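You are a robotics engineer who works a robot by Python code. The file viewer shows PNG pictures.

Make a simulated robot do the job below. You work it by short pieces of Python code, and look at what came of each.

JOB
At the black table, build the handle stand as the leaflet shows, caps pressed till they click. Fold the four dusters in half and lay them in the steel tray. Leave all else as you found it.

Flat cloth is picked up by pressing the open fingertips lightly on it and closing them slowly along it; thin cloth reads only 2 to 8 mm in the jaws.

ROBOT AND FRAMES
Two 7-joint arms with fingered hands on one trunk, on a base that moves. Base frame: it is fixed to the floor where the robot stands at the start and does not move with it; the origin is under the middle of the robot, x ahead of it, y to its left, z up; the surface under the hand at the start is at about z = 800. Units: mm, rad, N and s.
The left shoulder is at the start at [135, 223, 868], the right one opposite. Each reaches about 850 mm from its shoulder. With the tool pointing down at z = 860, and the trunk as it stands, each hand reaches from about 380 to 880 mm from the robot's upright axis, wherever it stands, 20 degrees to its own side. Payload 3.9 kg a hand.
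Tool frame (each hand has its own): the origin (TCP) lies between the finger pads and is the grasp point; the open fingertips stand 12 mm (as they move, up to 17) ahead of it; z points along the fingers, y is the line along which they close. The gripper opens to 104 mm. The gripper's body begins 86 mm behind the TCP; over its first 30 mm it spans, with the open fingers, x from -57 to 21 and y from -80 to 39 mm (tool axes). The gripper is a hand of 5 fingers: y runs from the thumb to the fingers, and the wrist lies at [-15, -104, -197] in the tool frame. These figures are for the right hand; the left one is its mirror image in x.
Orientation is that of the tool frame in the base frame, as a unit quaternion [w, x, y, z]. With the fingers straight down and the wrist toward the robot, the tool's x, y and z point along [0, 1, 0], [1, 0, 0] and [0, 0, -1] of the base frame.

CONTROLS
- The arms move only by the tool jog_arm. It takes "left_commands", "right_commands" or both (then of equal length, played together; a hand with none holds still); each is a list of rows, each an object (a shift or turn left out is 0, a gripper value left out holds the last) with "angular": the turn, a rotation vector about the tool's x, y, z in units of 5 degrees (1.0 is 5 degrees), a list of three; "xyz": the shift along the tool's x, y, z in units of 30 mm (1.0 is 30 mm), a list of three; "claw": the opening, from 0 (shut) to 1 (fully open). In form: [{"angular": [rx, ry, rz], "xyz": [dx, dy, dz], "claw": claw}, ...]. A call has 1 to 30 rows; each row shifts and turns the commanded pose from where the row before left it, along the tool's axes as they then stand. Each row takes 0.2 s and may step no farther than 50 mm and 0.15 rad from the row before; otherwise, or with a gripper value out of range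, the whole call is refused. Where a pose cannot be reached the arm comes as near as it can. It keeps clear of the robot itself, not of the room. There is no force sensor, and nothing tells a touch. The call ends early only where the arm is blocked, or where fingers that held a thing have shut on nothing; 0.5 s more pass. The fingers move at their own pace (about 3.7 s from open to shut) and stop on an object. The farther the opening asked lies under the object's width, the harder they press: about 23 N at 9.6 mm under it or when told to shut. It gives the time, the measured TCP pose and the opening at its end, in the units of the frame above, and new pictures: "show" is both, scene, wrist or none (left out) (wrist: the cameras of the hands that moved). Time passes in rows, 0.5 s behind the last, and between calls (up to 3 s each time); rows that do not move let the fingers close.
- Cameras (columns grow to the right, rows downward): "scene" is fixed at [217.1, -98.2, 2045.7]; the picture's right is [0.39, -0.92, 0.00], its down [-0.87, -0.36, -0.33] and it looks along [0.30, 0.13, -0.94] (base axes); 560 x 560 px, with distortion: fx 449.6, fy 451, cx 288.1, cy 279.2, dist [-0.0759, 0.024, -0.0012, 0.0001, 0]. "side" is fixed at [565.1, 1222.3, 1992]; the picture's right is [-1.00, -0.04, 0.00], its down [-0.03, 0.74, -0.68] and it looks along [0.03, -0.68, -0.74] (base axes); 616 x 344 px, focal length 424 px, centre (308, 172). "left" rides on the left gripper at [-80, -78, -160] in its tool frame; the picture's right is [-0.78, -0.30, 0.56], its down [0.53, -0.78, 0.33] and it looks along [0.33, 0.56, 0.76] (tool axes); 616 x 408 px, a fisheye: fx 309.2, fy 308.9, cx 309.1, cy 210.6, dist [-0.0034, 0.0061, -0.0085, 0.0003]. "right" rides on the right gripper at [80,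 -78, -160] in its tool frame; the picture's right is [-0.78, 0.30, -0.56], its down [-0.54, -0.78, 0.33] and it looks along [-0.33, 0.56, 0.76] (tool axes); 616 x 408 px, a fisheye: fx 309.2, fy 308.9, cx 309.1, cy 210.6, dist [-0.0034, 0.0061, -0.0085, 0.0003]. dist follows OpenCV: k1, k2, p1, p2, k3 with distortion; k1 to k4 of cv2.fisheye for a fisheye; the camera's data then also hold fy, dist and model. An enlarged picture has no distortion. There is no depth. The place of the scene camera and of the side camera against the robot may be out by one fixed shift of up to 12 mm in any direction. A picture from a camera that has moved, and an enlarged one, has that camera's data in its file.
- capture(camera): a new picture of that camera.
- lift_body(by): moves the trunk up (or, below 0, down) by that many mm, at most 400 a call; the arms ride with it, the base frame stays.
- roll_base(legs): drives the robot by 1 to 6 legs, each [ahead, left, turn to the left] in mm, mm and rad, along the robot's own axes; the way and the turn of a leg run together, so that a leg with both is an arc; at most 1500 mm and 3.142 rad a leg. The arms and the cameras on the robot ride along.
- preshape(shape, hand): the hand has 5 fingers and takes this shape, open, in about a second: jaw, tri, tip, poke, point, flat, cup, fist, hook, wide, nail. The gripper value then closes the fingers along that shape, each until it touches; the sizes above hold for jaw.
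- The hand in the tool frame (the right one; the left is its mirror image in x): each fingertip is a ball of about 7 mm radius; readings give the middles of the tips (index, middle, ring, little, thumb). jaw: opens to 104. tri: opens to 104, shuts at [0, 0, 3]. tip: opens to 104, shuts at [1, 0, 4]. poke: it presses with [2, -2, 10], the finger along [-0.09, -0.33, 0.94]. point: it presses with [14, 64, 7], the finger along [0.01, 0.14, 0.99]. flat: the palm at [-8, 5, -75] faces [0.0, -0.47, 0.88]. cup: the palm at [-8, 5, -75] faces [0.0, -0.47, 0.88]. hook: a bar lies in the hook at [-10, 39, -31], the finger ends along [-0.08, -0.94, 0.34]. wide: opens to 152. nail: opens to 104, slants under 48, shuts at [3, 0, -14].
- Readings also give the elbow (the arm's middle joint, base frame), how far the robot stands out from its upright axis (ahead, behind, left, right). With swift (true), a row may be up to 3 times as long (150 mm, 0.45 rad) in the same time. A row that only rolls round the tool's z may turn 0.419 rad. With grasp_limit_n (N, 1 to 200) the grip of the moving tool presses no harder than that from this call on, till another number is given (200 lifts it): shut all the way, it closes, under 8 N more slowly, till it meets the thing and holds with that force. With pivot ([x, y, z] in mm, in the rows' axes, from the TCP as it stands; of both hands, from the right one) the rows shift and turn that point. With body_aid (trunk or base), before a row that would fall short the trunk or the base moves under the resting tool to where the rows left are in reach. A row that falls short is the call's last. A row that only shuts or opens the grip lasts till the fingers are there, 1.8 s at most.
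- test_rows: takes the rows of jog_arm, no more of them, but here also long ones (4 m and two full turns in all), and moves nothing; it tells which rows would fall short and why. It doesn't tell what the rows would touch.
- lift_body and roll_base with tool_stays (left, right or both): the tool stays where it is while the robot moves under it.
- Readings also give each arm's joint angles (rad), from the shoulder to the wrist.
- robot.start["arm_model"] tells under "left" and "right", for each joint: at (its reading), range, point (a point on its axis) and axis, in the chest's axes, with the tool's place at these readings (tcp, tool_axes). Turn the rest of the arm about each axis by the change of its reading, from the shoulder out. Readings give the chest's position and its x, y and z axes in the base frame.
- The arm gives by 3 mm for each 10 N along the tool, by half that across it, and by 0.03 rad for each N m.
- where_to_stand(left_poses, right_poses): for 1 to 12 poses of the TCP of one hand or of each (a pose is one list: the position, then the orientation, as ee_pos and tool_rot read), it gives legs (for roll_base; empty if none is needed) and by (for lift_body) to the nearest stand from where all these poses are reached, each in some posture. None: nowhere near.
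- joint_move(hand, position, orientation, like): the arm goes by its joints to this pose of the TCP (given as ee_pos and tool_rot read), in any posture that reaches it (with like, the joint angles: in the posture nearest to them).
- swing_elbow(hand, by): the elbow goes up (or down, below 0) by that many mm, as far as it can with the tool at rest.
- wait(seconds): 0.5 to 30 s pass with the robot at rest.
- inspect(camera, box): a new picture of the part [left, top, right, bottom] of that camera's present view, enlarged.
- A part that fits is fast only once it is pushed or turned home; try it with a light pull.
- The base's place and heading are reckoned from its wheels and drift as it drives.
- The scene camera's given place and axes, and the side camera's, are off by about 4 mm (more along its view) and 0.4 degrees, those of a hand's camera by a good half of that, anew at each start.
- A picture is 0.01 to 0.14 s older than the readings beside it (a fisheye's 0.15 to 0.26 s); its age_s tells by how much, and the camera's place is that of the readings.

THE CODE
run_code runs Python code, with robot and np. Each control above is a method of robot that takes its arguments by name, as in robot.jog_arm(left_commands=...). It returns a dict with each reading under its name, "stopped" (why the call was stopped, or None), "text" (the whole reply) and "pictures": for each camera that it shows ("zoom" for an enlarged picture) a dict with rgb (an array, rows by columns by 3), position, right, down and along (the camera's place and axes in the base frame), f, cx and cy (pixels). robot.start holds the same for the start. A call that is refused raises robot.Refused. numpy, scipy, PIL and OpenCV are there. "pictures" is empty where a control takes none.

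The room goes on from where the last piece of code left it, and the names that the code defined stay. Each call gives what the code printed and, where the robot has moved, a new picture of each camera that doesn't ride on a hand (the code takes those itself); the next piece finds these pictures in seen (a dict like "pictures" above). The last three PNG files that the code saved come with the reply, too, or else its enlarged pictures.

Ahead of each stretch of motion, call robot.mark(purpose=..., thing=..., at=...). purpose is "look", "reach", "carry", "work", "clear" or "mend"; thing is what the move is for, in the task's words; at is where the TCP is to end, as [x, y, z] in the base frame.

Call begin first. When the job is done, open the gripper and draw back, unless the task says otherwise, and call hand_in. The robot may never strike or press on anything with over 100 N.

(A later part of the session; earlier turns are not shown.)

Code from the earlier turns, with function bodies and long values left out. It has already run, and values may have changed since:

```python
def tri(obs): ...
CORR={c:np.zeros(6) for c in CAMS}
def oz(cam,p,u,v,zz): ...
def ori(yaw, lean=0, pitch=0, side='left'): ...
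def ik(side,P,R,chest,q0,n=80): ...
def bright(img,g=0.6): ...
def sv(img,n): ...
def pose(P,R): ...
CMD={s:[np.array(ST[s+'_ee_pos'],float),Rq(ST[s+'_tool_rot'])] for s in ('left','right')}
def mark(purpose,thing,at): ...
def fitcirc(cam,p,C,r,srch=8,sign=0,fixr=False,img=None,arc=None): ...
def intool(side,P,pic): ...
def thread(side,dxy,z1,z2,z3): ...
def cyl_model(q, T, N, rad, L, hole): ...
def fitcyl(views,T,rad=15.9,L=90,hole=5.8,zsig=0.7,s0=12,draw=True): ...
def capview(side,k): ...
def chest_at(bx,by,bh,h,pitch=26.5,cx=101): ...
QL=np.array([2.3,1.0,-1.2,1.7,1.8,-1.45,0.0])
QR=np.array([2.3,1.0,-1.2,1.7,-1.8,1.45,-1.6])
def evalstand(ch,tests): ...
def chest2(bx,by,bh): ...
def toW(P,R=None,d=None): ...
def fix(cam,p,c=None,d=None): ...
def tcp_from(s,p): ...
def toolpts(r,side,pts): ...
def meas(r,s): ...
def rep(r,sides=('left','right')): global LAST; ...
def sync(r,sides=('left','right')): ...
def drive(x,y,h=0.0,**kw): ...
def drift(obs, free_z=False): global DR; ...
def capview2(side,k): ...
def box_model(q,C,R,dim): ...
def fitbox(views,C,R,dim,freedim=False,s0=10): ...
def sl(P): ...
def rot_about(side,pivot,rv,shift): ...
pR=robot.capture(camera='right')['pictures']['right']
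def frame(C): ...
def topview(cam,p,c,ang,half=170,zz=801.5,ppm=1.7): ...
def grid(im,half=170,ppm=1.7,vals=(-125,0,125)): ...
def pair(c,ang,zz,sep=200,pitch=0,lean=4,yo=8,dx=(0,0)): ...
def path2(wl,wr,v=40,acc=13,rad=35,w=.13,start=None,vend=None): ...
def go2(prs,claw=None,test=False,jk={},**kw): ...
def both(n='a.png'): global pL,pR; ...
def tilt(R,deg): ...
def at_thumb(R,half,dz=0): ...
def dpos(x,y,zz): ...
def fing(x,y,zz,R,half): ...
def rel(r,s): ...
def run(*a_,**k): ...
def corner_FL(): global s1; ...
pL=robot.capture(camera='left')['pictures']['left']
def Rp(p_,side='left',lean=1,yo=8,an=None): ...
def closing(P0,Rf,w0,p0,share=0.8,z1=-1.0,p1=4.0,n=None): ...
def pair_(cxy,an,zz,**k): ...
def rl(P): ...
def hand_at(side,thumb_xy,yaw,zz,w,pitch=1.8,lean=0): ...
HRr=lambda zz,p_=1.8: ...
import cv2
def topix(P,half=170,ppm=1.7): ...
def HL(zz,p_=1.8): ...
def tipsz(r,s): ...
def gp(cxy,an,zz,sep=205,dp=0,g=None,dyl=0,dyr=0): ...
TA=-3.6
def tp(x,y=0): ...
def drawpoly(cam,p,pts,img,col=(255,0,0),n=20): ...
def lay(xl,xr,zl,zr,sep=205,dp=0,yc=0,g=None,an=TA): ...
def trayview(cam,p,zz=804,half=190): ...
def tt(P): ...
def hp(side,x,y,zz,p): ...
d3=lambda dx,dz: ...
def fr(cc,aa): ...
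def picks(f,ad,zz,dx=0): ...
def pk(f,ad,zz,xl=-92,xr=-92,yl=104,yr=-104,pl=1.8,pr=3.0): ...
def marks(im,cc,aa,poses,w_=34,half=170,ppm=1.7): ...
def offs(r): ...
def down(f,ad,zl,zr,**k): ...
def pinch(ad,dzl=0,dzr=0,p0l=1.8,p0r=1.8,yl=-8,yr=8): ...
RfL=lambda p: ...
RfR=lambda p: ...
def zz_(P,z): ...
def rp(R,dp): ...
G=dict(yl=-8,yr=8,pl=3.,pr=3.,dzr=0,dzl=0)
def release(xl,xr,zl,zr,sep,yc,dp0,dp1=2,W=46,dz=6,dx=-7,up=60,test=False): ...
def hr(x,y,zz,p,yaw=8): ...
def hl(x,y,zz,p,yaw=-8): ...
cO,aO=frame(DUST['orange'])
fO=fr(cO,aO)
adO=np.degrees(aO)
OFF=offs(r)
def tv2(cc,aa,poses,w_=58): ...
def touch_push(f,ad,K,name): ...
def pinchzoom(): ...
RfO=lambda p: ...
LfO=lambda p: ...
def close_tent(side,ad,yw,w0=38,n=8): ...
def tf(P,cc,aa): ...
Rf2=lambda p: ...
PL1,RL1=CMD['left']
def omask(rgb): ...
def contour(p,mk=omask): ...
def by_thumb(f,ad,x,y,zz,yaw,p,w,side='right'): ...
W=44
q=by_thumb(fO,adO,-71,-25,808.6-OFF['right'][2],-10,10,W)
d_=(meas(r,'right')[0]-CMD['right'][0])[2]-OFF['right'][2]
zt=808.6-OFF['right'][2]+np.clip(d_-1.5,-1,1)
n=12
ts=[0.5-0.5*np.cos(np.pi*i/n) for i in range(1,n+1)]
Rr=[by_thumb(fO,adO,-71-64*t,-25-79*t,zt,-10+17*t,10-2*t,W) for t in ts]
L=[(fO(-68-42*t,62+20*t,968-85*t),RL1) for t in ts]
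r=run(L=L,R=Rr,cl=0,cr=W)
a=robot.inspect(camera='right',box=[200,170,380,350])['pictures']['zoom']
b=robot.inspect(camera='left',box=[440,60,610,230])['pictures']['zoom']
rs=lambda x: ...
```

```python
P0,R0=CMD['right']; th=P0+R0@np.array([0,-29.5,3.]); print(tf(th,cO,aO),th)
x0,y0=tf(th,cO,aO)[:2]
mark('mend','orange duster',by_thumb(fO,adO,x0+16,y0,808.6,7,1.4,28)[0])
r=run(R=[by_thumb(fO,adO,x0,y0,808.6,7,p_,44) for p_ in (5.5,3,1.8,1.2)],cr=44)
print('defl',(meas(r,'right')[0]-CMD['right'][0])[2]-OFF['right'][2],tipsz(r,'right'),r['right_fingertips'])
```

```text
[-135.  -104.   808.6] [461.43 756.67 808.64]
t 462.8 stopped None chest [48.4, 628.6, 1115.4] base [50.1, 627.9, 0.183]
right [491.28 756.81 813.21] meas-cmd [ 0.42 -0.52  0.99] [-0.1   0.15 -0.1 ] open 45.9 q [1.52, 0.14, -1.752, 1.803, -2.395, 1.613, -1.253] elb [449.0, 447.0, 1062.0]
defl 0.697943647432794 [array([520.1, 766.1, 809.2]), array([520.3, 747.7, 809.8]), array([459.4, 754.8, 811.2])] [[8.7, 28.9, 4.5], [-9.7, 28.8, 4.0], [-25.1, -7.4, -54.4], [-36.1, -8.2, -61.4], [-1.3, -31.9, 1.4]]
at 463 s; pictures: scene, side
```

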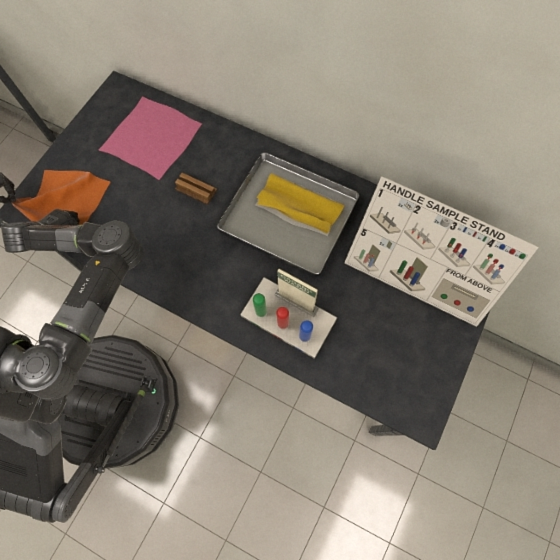

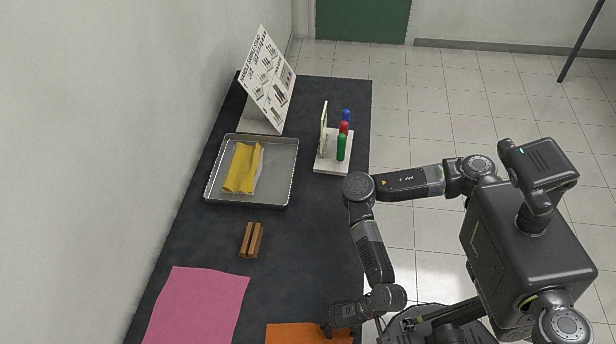

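```python
P0=CMD['right'][0]+[0,0,-1.0]; e_=ori(adO+7,0,0,'right')[:,1]
Q=[(P0,ori(adO+7,0,1.0,'right'))]+[(P0+e_*2*i,ori(adO+7,0,1.0,'right')) for i in range(1,6)]
cl=[44]+[44-4*i for i in range(1,6)]
r=run(R=Q,cr=cl)
print('defl',(meas(r,'right')[0]-CMD['right'][0])[2]-OFF['right'][2],tipsz(r,'right'),r['right_fingertips'])
a=robot.inspect(camera='right',box=[200,170,380,350])['pictures']['zoom']
b=robot.inspect(camera='left',box=[440,60,610,230])['pictures']['zoom']
sv(np.hstack([rs(a),rs(b)]),'za.png')
```

```text
t 464.7 stopped None chest [47.6, 628.4, 1115.5] base [50.1, 627.9, 0.183]
right [499.88 757.6  812.81] meas-cmd [-0.98  0.03  1.59] [-0.18  0.19  0.06] open 27.4 q [1.522, 0.143, -1.751, 1.773, -2.388, 1.587, -1.279] elb [449.0, 445.0, 1063.0]
defl 1.2979436474328168 [array([515. , 766. , 810.1]), array([517.3, 749.4, 810.1]), array([478.9, 756.4, 810.5])] [[8.0, 15.3, 2.9], [-8.6, 17.2, 3.0], [-25.1, -6.6, -56.8], [-36.1, -8.2, -61.4], [-0.7, -21.0, 2.0]]
at 465 s; pictures: scene, side, za.png
```

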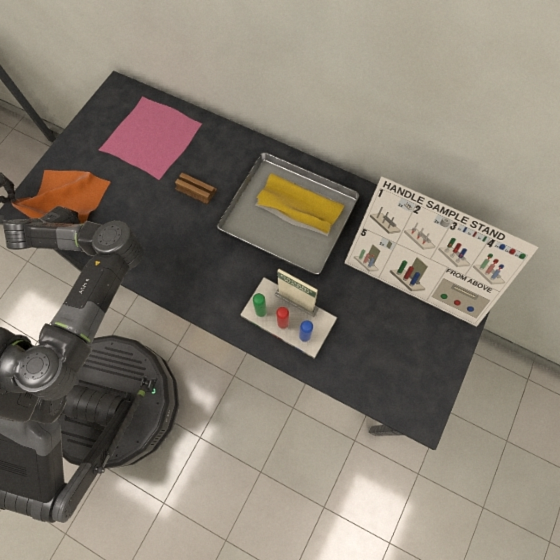

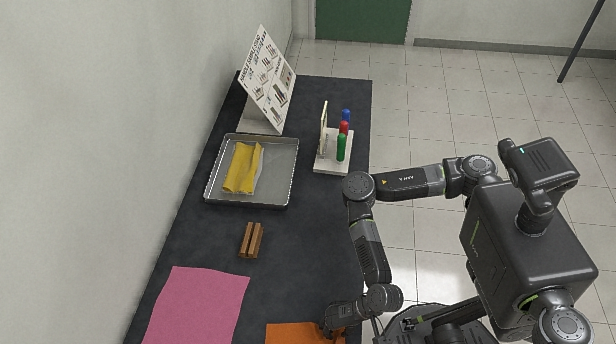

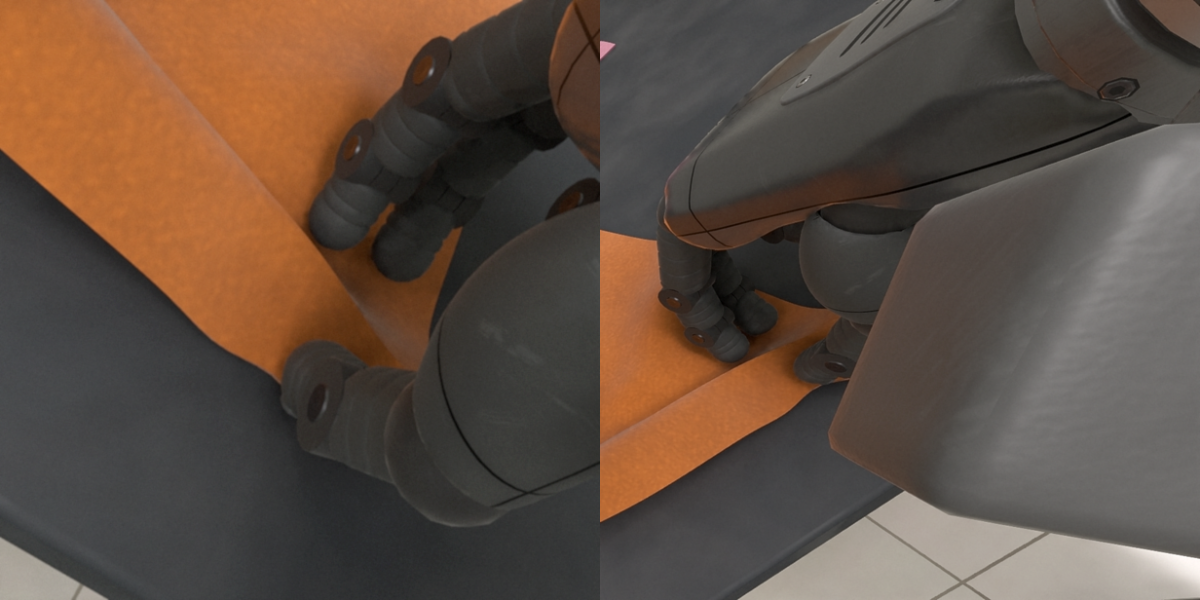

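```python
Q,cl=close_tent('right',adO,7,w0=24,n=5)
r=run(R=Q,cr=cl)
print('defl',(meas(r,'right')[0]-CMD['right'][0])[2]-OFF['right'][2],tipsz(r,'right'),r['right_fingertips'])
a=robot.inspect(camera='right',box=[200,170,380,350])['pictures']['zoom']
b=robot.inspect(camera='left',box=[440,60,610,230])['pictures']['zoom']
sv(np.hstack([rs(a),rs(b)]),'za.png')
```

```text
t 467.3 stopped None chest [48.2, 628.6, 1115.5] base [50.1, 627.9, 0.183]
right [499.78 757.9  814.31] meas-cmd [0.42 0.37 0.69] [ 0.12 -0.08  0.15] open 1.3 q [1.525, 0.138, -1.766, 1.794, -2.426, 1.604, -1.25] elb [449.0, 447.0, 1063.0]
defl 0.3979436474328395 [array([501.4, 767.7, 810.5]), array([501. , 747.5, 810.7]), array([487.5, 758.2, 811.7])] [[9.7, 1.7, 3.9], [-10.4, 0.8, 3.6], [-25.1, -7.1, -56.7], [-36.0, -8.1, -63.1], [0.6, -12.4, 1.9]]
at 467 s; pictures: scene, side, za.png
```

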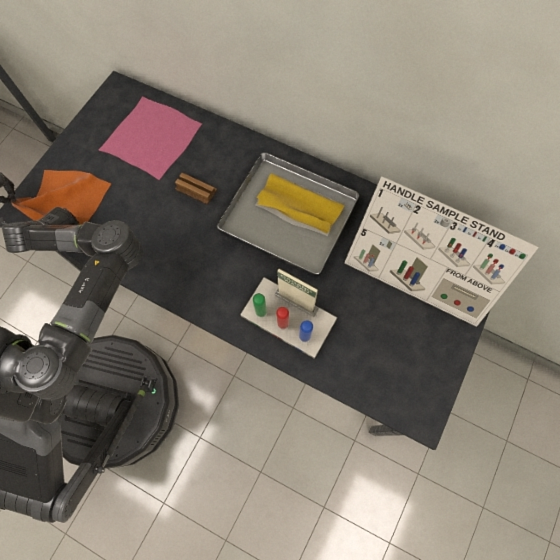

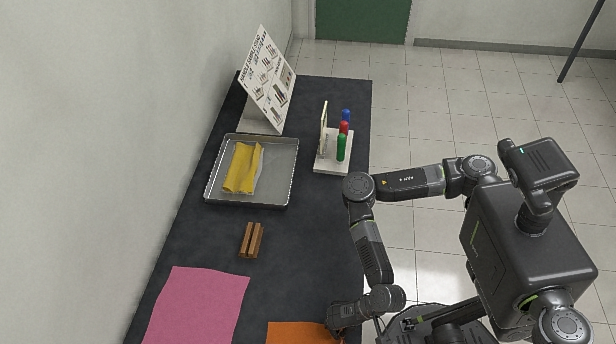

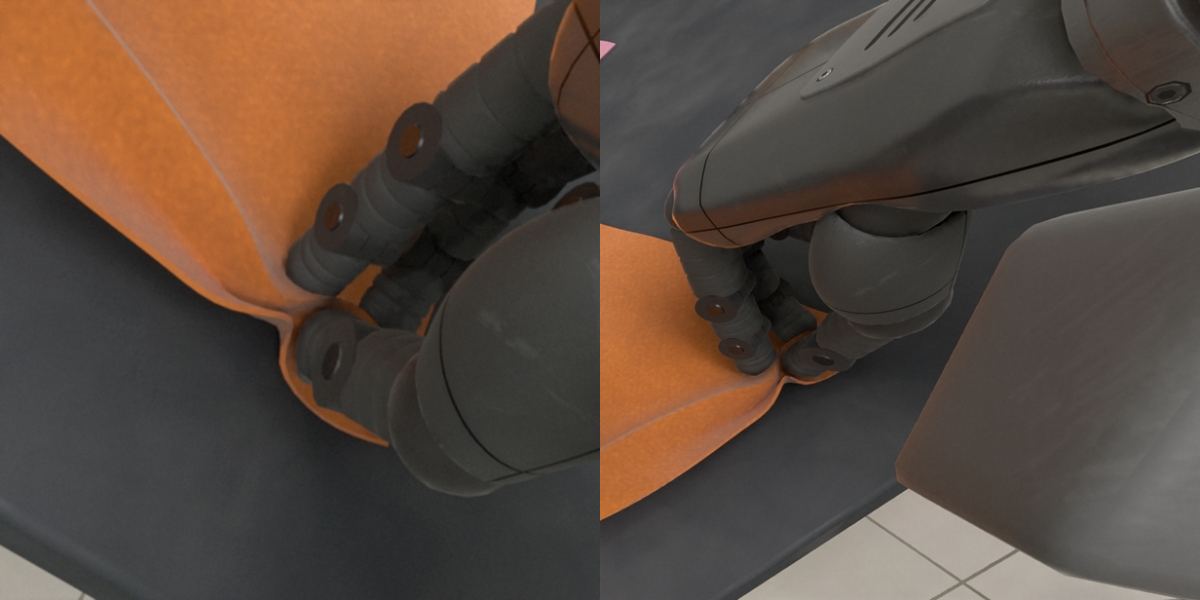

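```python
PR,RR=CMD['right']; PL_,RL_=CMD['left']; print(tf(PR,cO,aO),tf(PL_,cO,aO))
xr,yr=tf(PR,cO,aO)[:2]
mark('carry','orange duster',fO(-96,yr,870))
Rr=[(fO(xr,yr,z_),ori(adO+8,0,3,'right')) for z_ in (818,824,832,842,852,860)]
Ll=[(fO(x_,y_,883),RL_) for x_,y_ in ((-109,84),(-107,88),(-104,92),(-101,96),(-98,99),(-96,101))]
r=run(L=Ll,R=Rr,cl=0,cr=0)
both('h1.png')
```

```text
[-97.4 -99.4 813.6] [-110.   82.  883.]
t 469.2 stopped None chest [48.4, 628.5, 1115.5] base [50.1, 627.9, 0.183]
left [520.4  954.27 883.21] meas-cmd [-0.19 -2.52  0.21] [-0.18 -0.14 -0.09] open 0.0 q [1.452, 1.103, -1.426, 1.943, 1.134, -0.93, 0.524] elb [155.0, 1161.0, 1080.0]
right [499.78 758.8  861.11] meas-cmd [0.48 1.29 1.11] [ 0.18  0.   -0.04] open 0.0 q [1.606, 0.152, -1.698, 1.838, -2.339, 1.644, -1.29] elb [452.0, 443.0, 1090.0]
at 469 s; pictures: scene, side, h1.png
```

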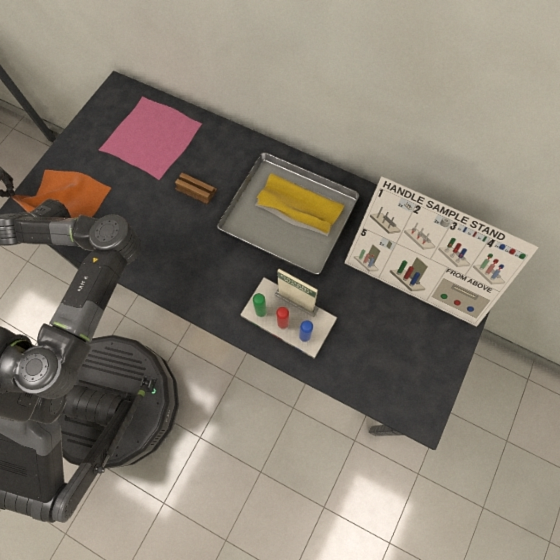

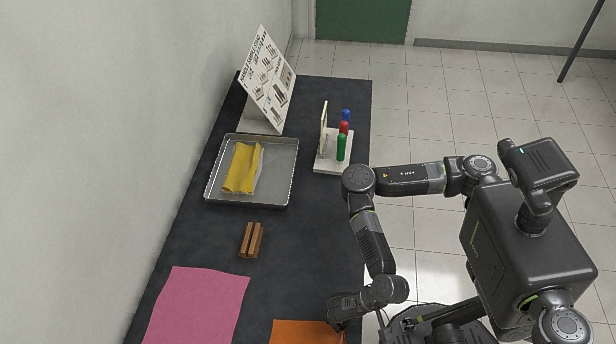

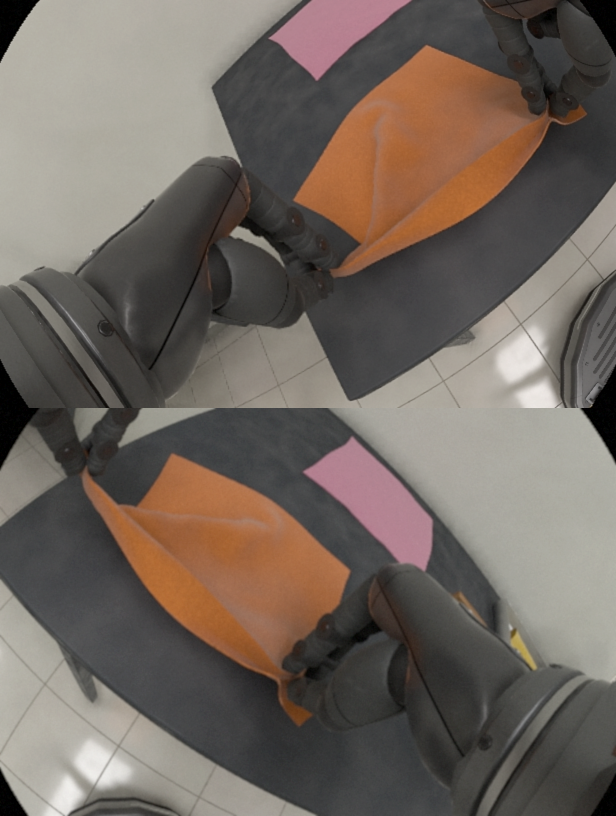

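```python
def segd(a,b,c,d):
    A=np.linspace(a,b,40)[:,None]; B=np.linspace(c,d,20)[None]
    return np.linalg.norm(A-B,axis=2).min()
cardA,cardB=np.array([553,-33,1011.]),np.array([570,78,1011.])
keys=[(-130,1110,0),(-130,1015,0),(8,896,0),(-45,860,-20),(-98,824,-38),(-110,850,-38)]
def chk(bx,by,bh,h=229.3,yc=-4):
    ch=chest_at(bx,by,bh,h,5.57,0); o=[]; 
    for s,q0 in(('left',QL),('right',QR)):
        q=q0; m_=[]
        for x,z_,dp in keys:
            P,R=lay(x,x,z_,z_,194,dp,yc)[s]
            q,e,m,pts=ik(s,P,R,ch,q,60); 
            m_.append((round(m,2) if e<2 else -round(e),int(segd(pts[3],pts[5],cardA,cardB))) if s=='right' else (round(m,2) if e<2 else -round(e)))
        o.append(m_)
    return o
for bx in (120,170,225):
  for by in (140,190,240):
    o=chk(bx,by,0); print(bx,by,[float(x) for x in o[0]],[(float(a),b) for a,b in o[1]])
```

```text
120 140 [0.62, 0.7, 0.73, 0.65, 0.52, 0.49] [(0.64, 274), (0.74, 195), (0.71, 108), (0.53, 94), (0.39, 64), (0.46, 85)]
120 190 [0.61, 0.68, 0.62, 0.52, 0.4, 0.49] [(0.64, 269), (0.73, 192), (0.69, 103), (0.48, 90), (0.35, 63), (0.42, 82)]
120 240 [0.61, 0.67, 0.48, 0.37, -4.0, -1455.0] [(0.64, 264), (0.71, 190), (0.6, 98), (0.4, 86), (0.29, 60), (0.35, 79)]
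170 140 [0.58, 0.6, 0.87, 0.69, 0.54, 0.52] [(0.59, 276), (0.59, 195), (0.78, 124), (0.74, 117), (0.61, 95), (0.58, 109)]
170 190 [0.58, 0.64, 0.75, 0.68, 0.53, 0.52] [(0.58, 269), (0.54, 192), (0.8, 116), (0.67, 109), (0.56, 88), (0.58, 102)]
170 240 [0.58, 0.64, 0.63, 0.56, 0.48, 0.51] [(0.58, 262), (0.51, 188), (0.77, 108), (0.58, 100), (0.49, 79), (0.53, 94)]
225 140 [0.54, 0.39, 0.82, 0.67, 0.56, 0.54] [(0.53, 279), (0.39, 195), (0.7, 138), (0.76, 138), (0.63, 125), (0.6, 133)]
225 190 [0.55, 0.44, 0.79, 0.66, 0.55, 0.54] [(0.49, 271), (0.34, 193), (0.7, 129), (0.77, 128), (0.62, 115), (0.59, 124)]
225 240 [0.55, 0.52, 0.73, 0.66, 0.55, 0.53] [(0.46, 261), (0.31, 187), (0.72, 118), (0.74, 116), (0.62, 102), (0.59, 112)]
at 469 s; pictures: none, as the robot has not moved
```

```python
G=dict(yl=-8,yr=8,pl=3.0,pr=3.0,dzl=0,dzr=0); SEP=193
c0=(CMD['left'][0]+CMD['right'][0])[:2]/2; print(c0)
prs=[gp(c0+[4,0],adO,900,SEP),gp(c0+[45,-10],adO+2,1020,SEP),gp((548,745),TA+10.5,1115,SEP)]
go2(prs,claw=0,test=True,v=30,acc=8)
mark('carry','orange duster',prs[-1]['right'][0])
r=go2(prs,claw=0,v=30,acc=8)
both('h1.png')
```

```text
[509.95 857.15]
every row is in reach
left fingertips at the last pose, as now bent (base frame): [[535.0, 830.0, 1111.0], [534.0, 847.0, 1111.0], [526.0, 864.0, 1180.0], [525.0, 876.0, 1185.0], [524.0, 839.0, 1111.0]]
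right fingertips at the last pose, as now bent (base frame): [[556.0, 656.0, 1111.0], [559.0, 639.0, 1111.0], [556.0, 622.0, 1179.0], [557.0, 609.0, 1185.0], [546.0, 644.0, 1111.0]] rows 14
t 473.1 stopped None chest [48.4, 627.1, 1117.0] base [50.1, 627.9, 0.183]
left [ 536.51  839.64 1115.41] meas-cmd [ 0.11 -1.16  0.41] [ 0.02 -0.08  0.11] open 0.0 q [1.957, 0.689, -1.318, 1.82, 1.335, -1.525, 0.932] elb [259.0, 1088.0, 1196.0]
right [ 560.2   648.   1115.31] meas-cmd [ 0.6  -1.2   0.31] [-0.14 -0.04 -0.04] open 0.0 q [1.955, 0.525, -1.304, 1.81, -1.88, 1.655, -1.986] elb [427.0, 319.0, 1204.0]
at 474 s; pictures: scene, side, h1.png
```

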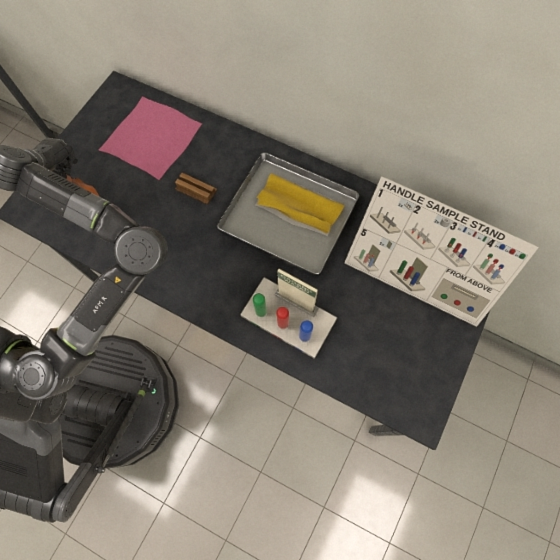

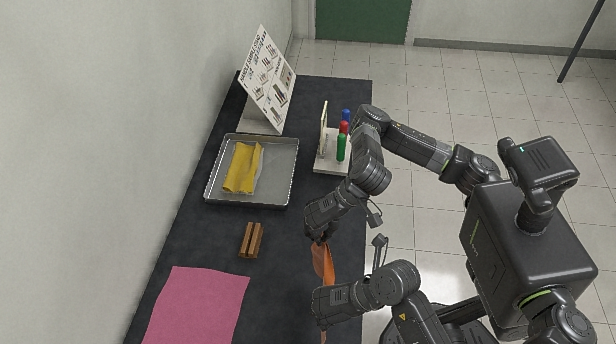

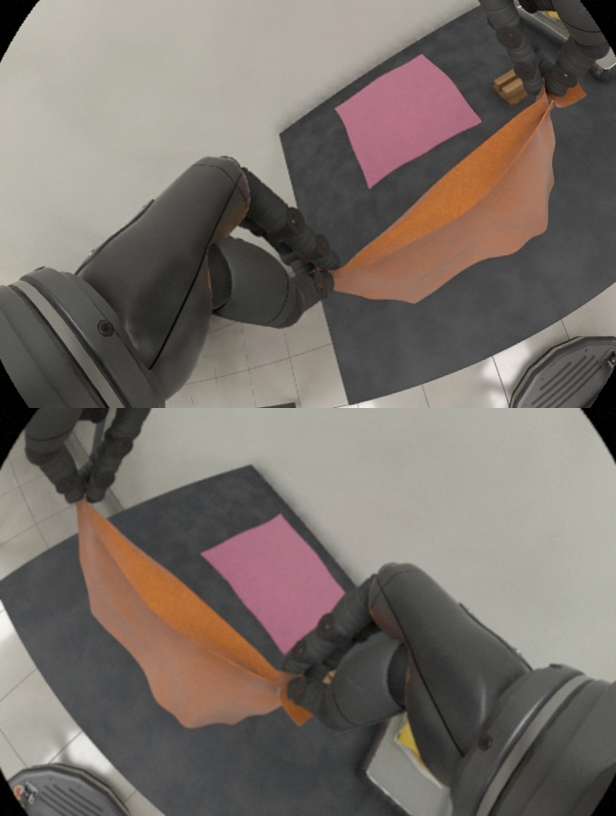

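```python
mark('carry','orange duster',np.r_[tp(-110,-100),1115])
r=drive(215,150,0)
print(tt(CMD['left'][0]),tt(CMD['right'][0]))
both('h1.png')
```

```text
t 477.4 stopped None chest [166.0, 136.4, 1117.1] base [170.3, 137.2, -0.004]
left [ 683.05  258.4  1114.71] meas-cmd [0. 0. 0.] [0. 0. 0.] open 0.0 q [1.957, 0.691, -1.318, 1.824, 1.333, -1.525, 0.934] elb [456.0, 551.0, 1195.0]
right [ 672.13   65.51 1115.51] meas-cmd [0. 0. 0.] [0. 0. 0.] open 0.0 q [1.955, 0.525, -1.304, 1.81, -1.88, 1.655, -1.986] elb [483.0, -236.0, 1204.0]
[-140.2   94.8 1114.7] [-139.   -98.4 1115.5]
at 479 s; pictures: scene, side, h1.png
```

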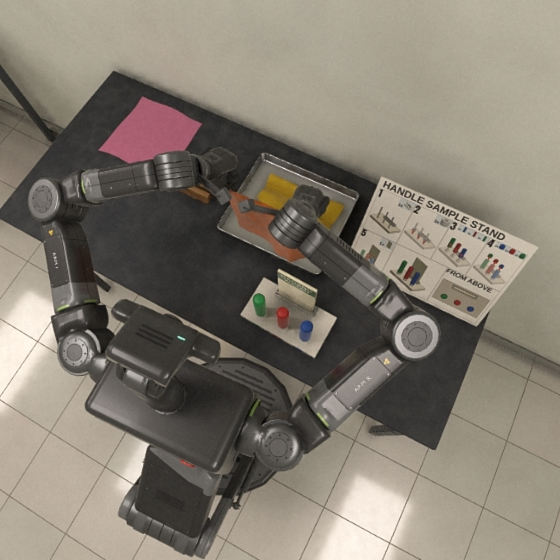

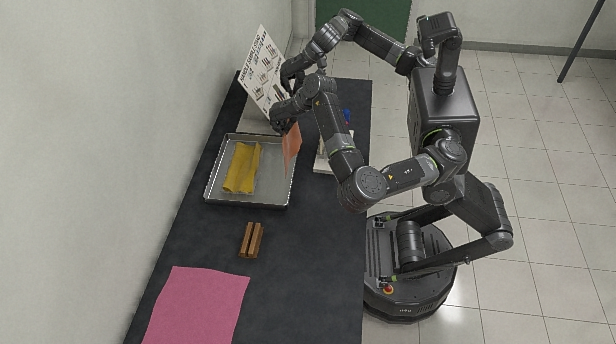

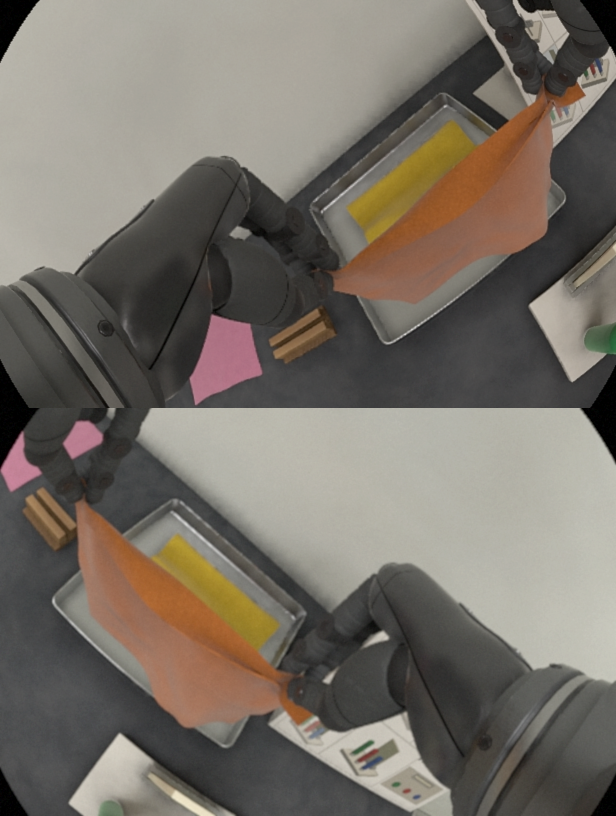

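```python
zs=robot.inspect(camera='scene',box=[210,160,340,290])['pictures']['zoom']
zd=robot.inspect(camera='side',box=[250,100,330,200])['pictures']['zoom']
print(zs['rgb'].shape,zd['rgb'].shape)
sv(bright(zs['rgb'],.9),'z1.png'); sv(bright(zd['rgb'],.9),'z2.png')
print(CORR)
```

```text
(560, 560, 3) (344, 616, 3)
{'scene': array([-1.46,  2.23, -0.2 , -0.01,  0.  ,  0.  ]), 'side': array([-0.45,  4.29, -2.85,  0.  ,  0.  , -0.  ]), 'left': array([-0.72, -1.67,  2.77,  0.  , -0.  , -0.  ]), 'right': array([-1.92,  0.99, -5.3 ,  0.  , -0.  ,  0.  ])}
at 479 s; pictures: z1.png, z2.png
```

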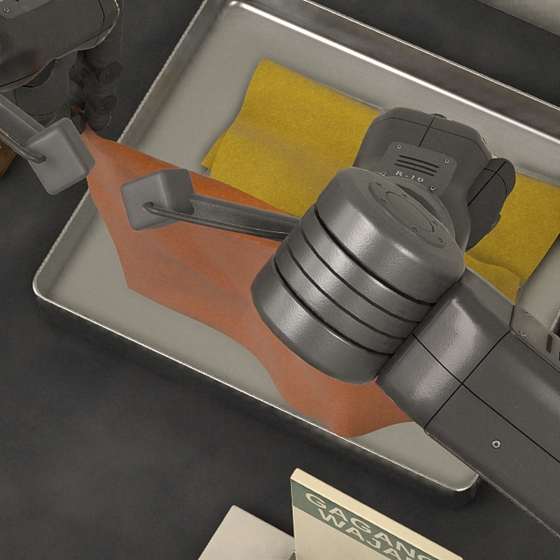

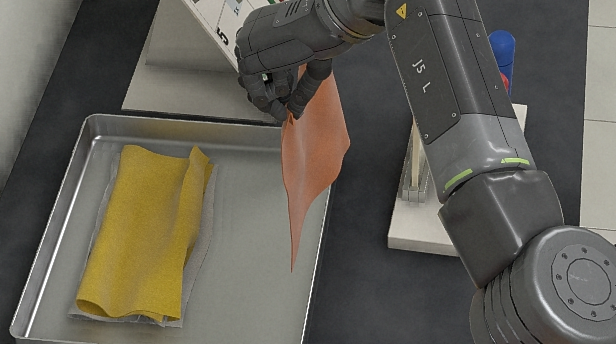

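```python
S_,D_=fix('scene',zs),fix('side',zd); L_,R_=fix('left',pL),fix('right',pR)
for n,ob in dict(BL=[(S_,127,287),(D_,292,272)],BL2=[(S_,127,287),(D_,292,272),(L_,415,302),(R_,92,203)],BR=[(S_,345,437),(D_,349,143)],BR2=[(S_,345,437),(D_,349,143),(L_,547,230),(R_,188,319)]).items():
    X,e=tri(ob); print(n,tt(X),e)
# tray rim corners from the hand cameras (drift check)
for n,(u,v) in dict(FL=(388,344),BL=(311,208),BR=(443,94),FR=(565,199)).items(): print('L',n,tt(oz('left',pL,u,v,838)))
for n,(u,v) in dict(FL=(53,194),BL=(177,92),BR=(305,206),FR=(230,338)).items(): print('R',n,tt(oz('right',pR,u,v,838)))
sv(np.hstack([trayview('left',pL),trayview('right',pR)]),'t.png')
```

```text
BL [-134.7   90.   887.9] [0.27 0.27]
BL2 [-133.7   90.6  889. ] [1.79 0.92 1.09 2.18]
BR [-171.7  -90.2  901.1] [0.1 0.1]
BR2 [-171.2  -90.5  901. ] [0.48 0.59 0.99 1.98]
L FL [-149.  164.  838.]
L BL [141.3 166.2 838. ]
L BR [ 141.8 -166.1  838. ]
L FR [-148.9 -162.9  838. ]
R FL [-150.5  162.6  838. ]
R BL [143.7 163.1 838. ]
R BR [ 140.7 -167.3  838. ]
R FR [-145.3 -168.   838. ]
at 479 s; pictures: t.png
```

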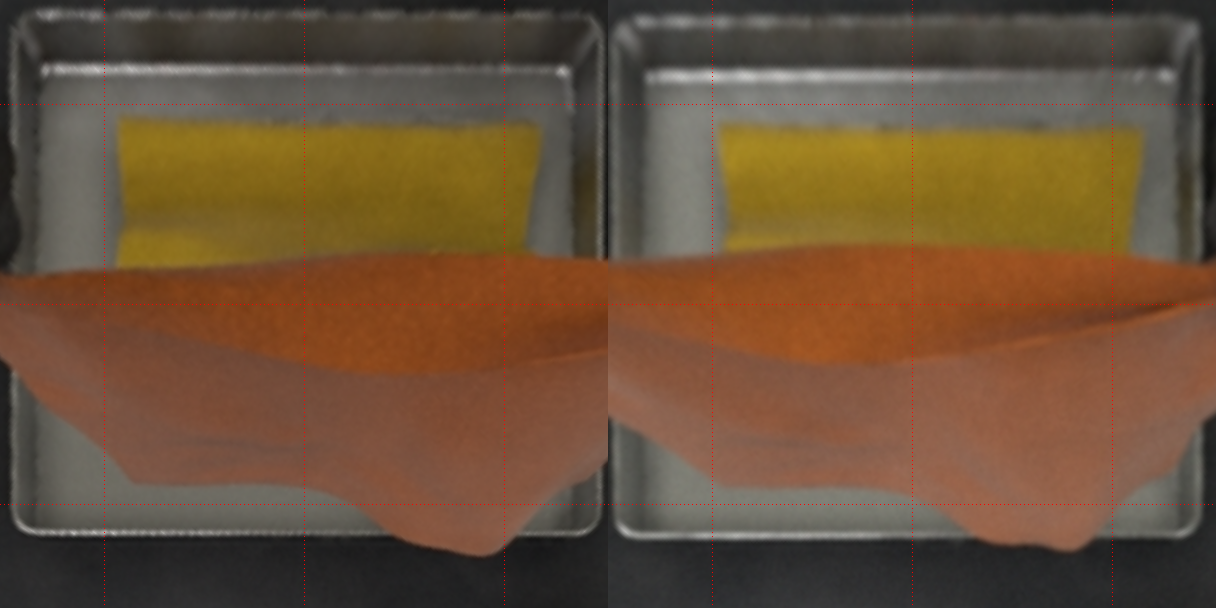

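```python
pinchzoom()
a=robot.inspect(camera='right',box=[130,230,330,350])['pictures']['zoom']
b=robot.inspect(camera='left',box=[440,80,616,280])['pictures']['zoom']
sv(np.vstack([bright(a['rgb'],.9),bright(b['rgb'],.9)]),'z1.png'); print(a['rgb'].shape)
```

```text
(616, 616, 3)
at 479 s; pictures: za.png, z1.png
```

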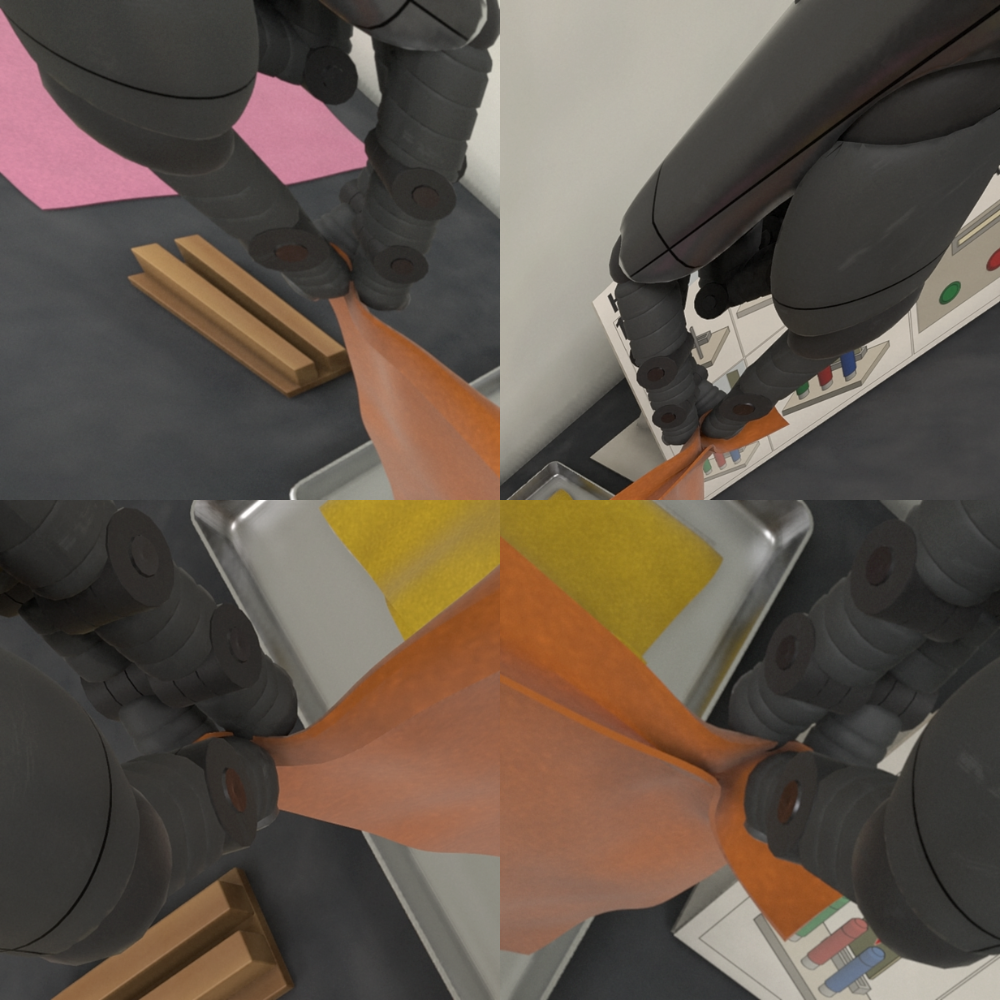

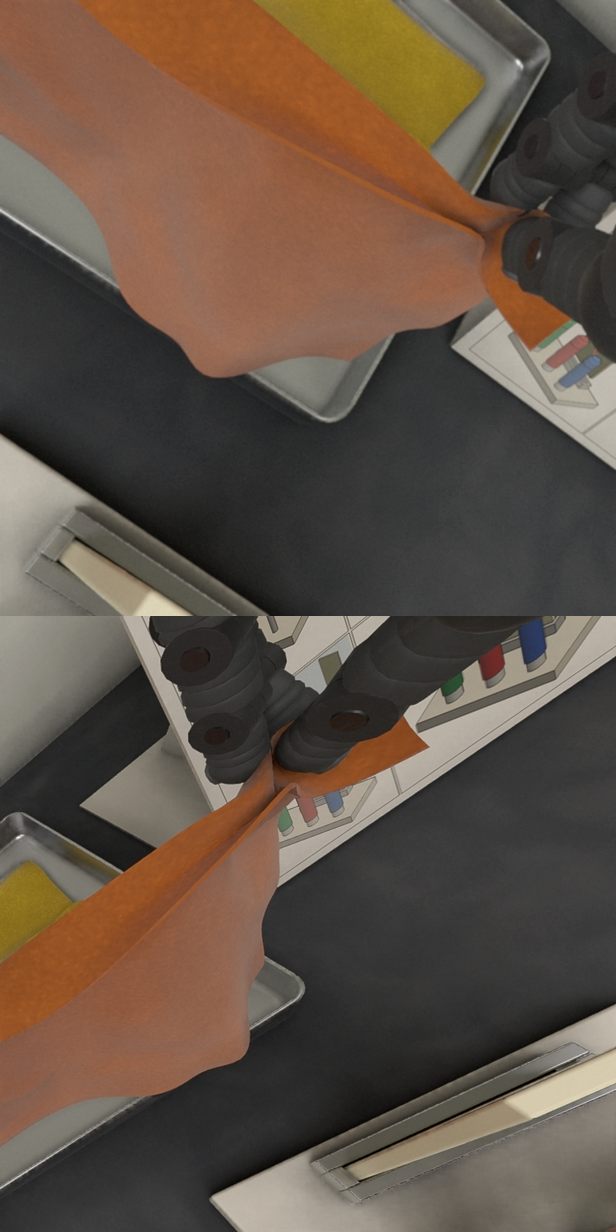

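```python
A_,B_=fix('right',a),fix('left',b)
for n,ob in dict(BRc=[(A_,352,360),(B_,262,349)],bulge=[(A_,205,375),(B_,245,440)],flap=[(A_,531,351),(B_,429,131)]).items():
    X,e=tri(ob); print(n,tt(X),e)
zd2=robot.inspect(camera='side',box=[268,112,312,142])['pictures']['zoom']; sv(bright(zd2['rgb'],.8),'z2.png')
o=chk(170,137,0,yc=15); print([float(x) for x in o[0]],[(float(a_),b_) for a_,b_ in o[1]])
```

```text
BRc [-132.7 -143.2  886.2] [0.41 0.41]
bulge [-175.5  -85.9  910.7] [0.3 0.3]
flap [-166.1 -119.6 1099.9] [0.18 0.18]
[0.59, 0.59, 0.89, 0.69, 0.54, 0.52] [(0.59, 276), (0.62, 195), (0.76, 121), (0.71, 112), (0.61, 89), (0.58, 104)]
at 479 s; pictures: z2.png
```

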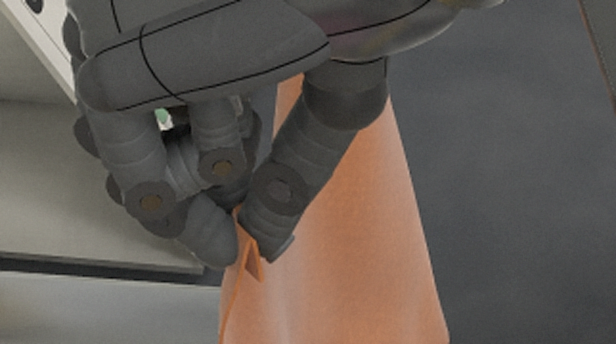

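```python
prs=[lay(-108,-106,1075,1075,SEP,0,22),lay(-110,-106,1038,1038,SEP,0,22),lay(-102,-98,1020,1020,SEP,0,22),lay(-98,-94,1000,1000,SEP,0,22)]
mark('work','orange duster',prs[-1]['right'][0])
r=go2(prs,claw=0,v=18,acc=6,rad=15)
both('h1.png')
zd=robot.inspect(camera='side',box=[230,130,320,215])['pictures']['zoom']; sv(bright(zd['rgb'],.9),'z2.png')
sv(np.hstack([trayview('left',pL),trayview('right',pR)]),'t.png')
```

```text
t 481.3 stopped None chest [166.3, 135.0, 1118.4] base [170.3, 137.0, -0.004]
left [ 727.28  277.32 1000.21] meas-cmd [ 0.65 -2.08  0.21] [-0.04 -0.09  0.22] open 0.0 q [1.733, 0.752, -1.421, 1.82, 1.129, -1.302, 0.909] elb [456.0, 567.0, 1137.0]
right [719.07  85.24 999.51] meas-cmd [ 0.56 -1.33 -0.49] [-0.04 -0.    0.12] open 0.0 q [1.756, 0.478, -1.449, 1.763, -2.108, 1.463, -1.937] elb [502.0, -222.0, 1146.0]
at 482 s; pictures: scene, side, h1.png, z2.png, t.png
```

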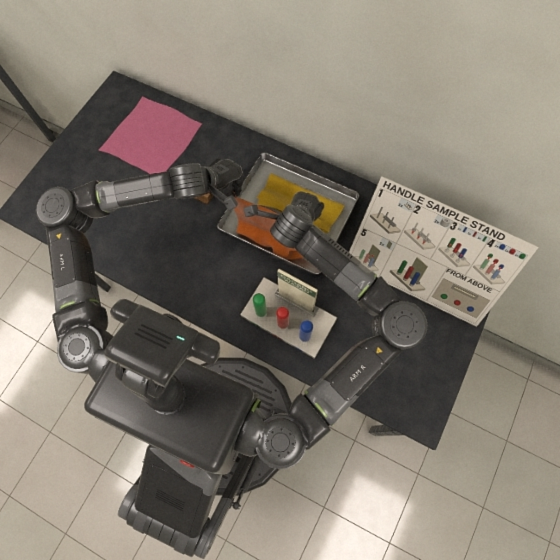

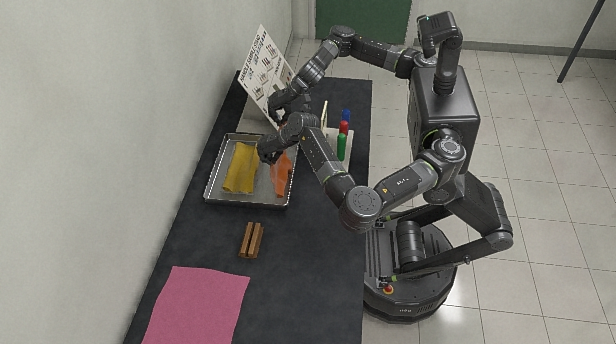

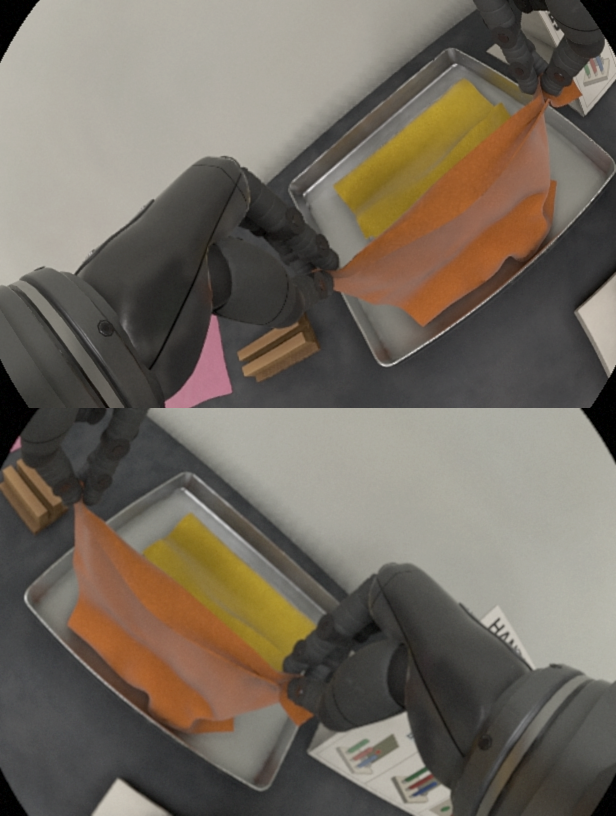

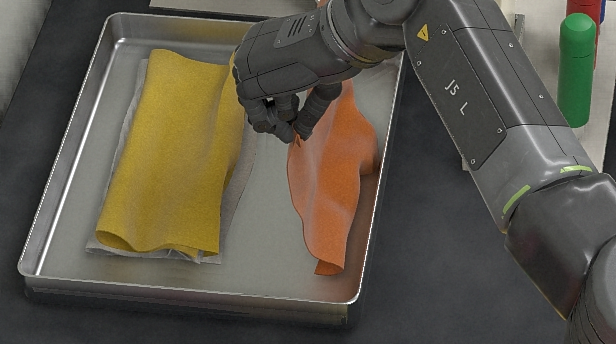

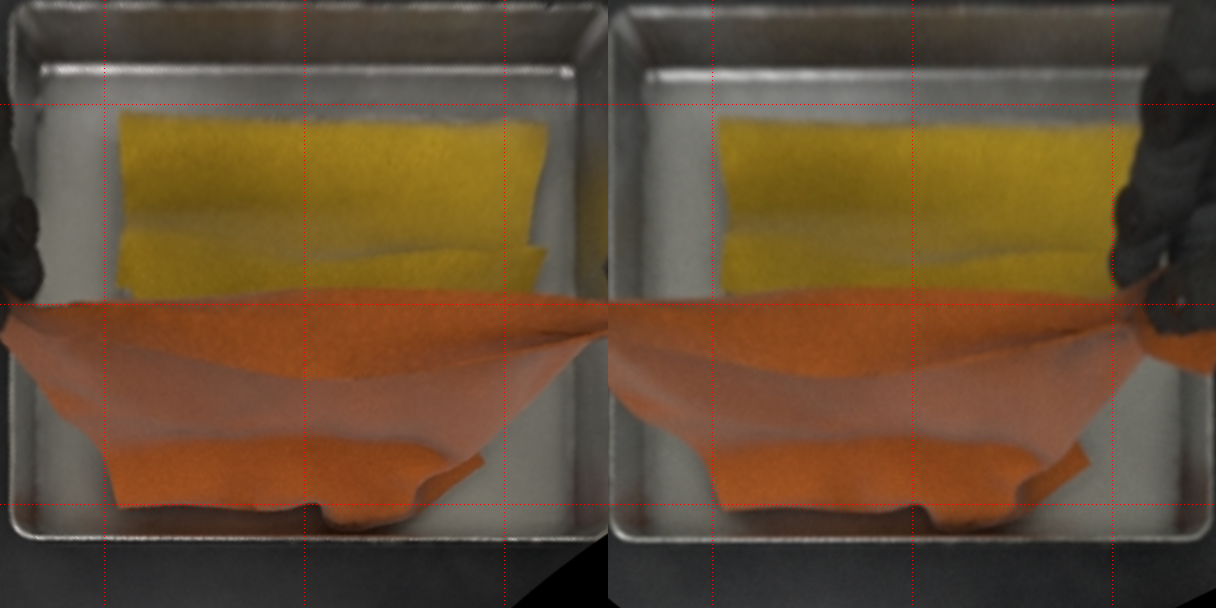

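```python
a=robot.inspect(camera='right',box=[125,240,265,360])['pictures']['zoom']
b=robot.inspect(camera='left',box=[460,150,600,300])['pictures']['zoom']
c=robot.inspect(camera='scene',box=[230,195,320,275])['pictures']['zoom']
sv(np.hstack([bright(a['rgb'],.9),bright(b['rgb'],.9)]),'z1.png'); sv(bright(c['rgb'],.9),'z2.png')
```

```text
at 482 s; pictures: z1.png, z2.png
```

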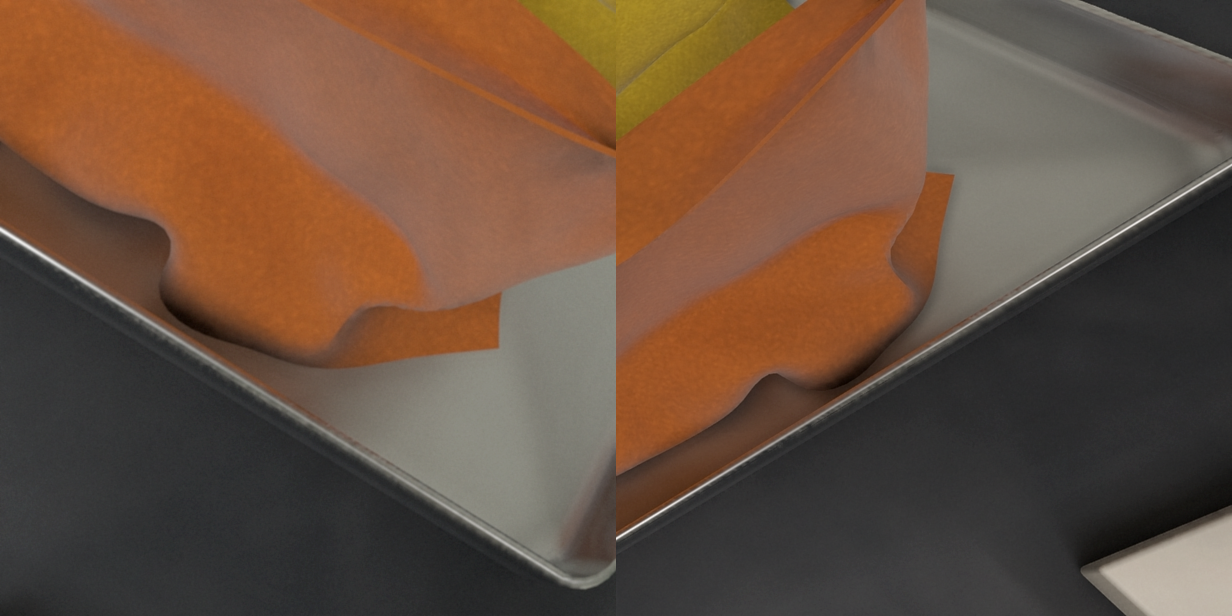

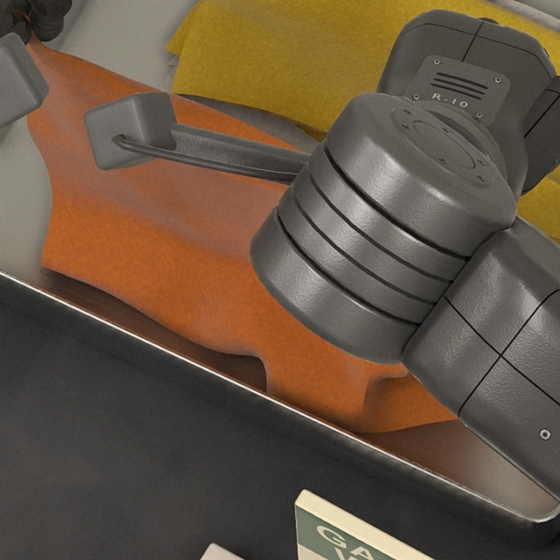

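```python
prs=[lay(-50,-44,965,965,SEP,0,20),lay(14,22,900,900,SEP,0,16)]
mark('work','orange duster',prs[-1]['right'][0])
r=go2(prs,claw=0,v=20,acc=7,rad=25)
both('h1.png')
zd=robot.inspect(camera='side',box=[225,150,305,210])['pictures']['zoom']; sv(bright(zd['rgb'],.9),'z2.png')
sv(np.hstack([trayview('left',pL),trayview('right',pR)]),'t.png')
```

```text
t 484.3 stopped None chest [167.4, 134.8, 1116.8] base [170.3, 137.0, -0.004]
left [838.46 264.24 899.41] meas-cmd [ 0.43 -2.08 -0.59] [ 0.05 -0.02  0.06] open 0.0 q [1.573, 0.52, -1.487, 1.318, 1.047, -1.025, 0.717] elb [498.0, 503.0, 1089.0]
right [834.54  71.75 899.51] meas-cmd [ 0.64 -1.61 -0.49] [-0.04 -0.    0.12] open 0.0 q [1.597, 0.347, -1.527, 1.272, -2.197, 1.129, -2.171] elb [518.0, -182.0, 1094.0]
at 484 s; pictures: scene, side, h1.png, z2.png, t.png
```

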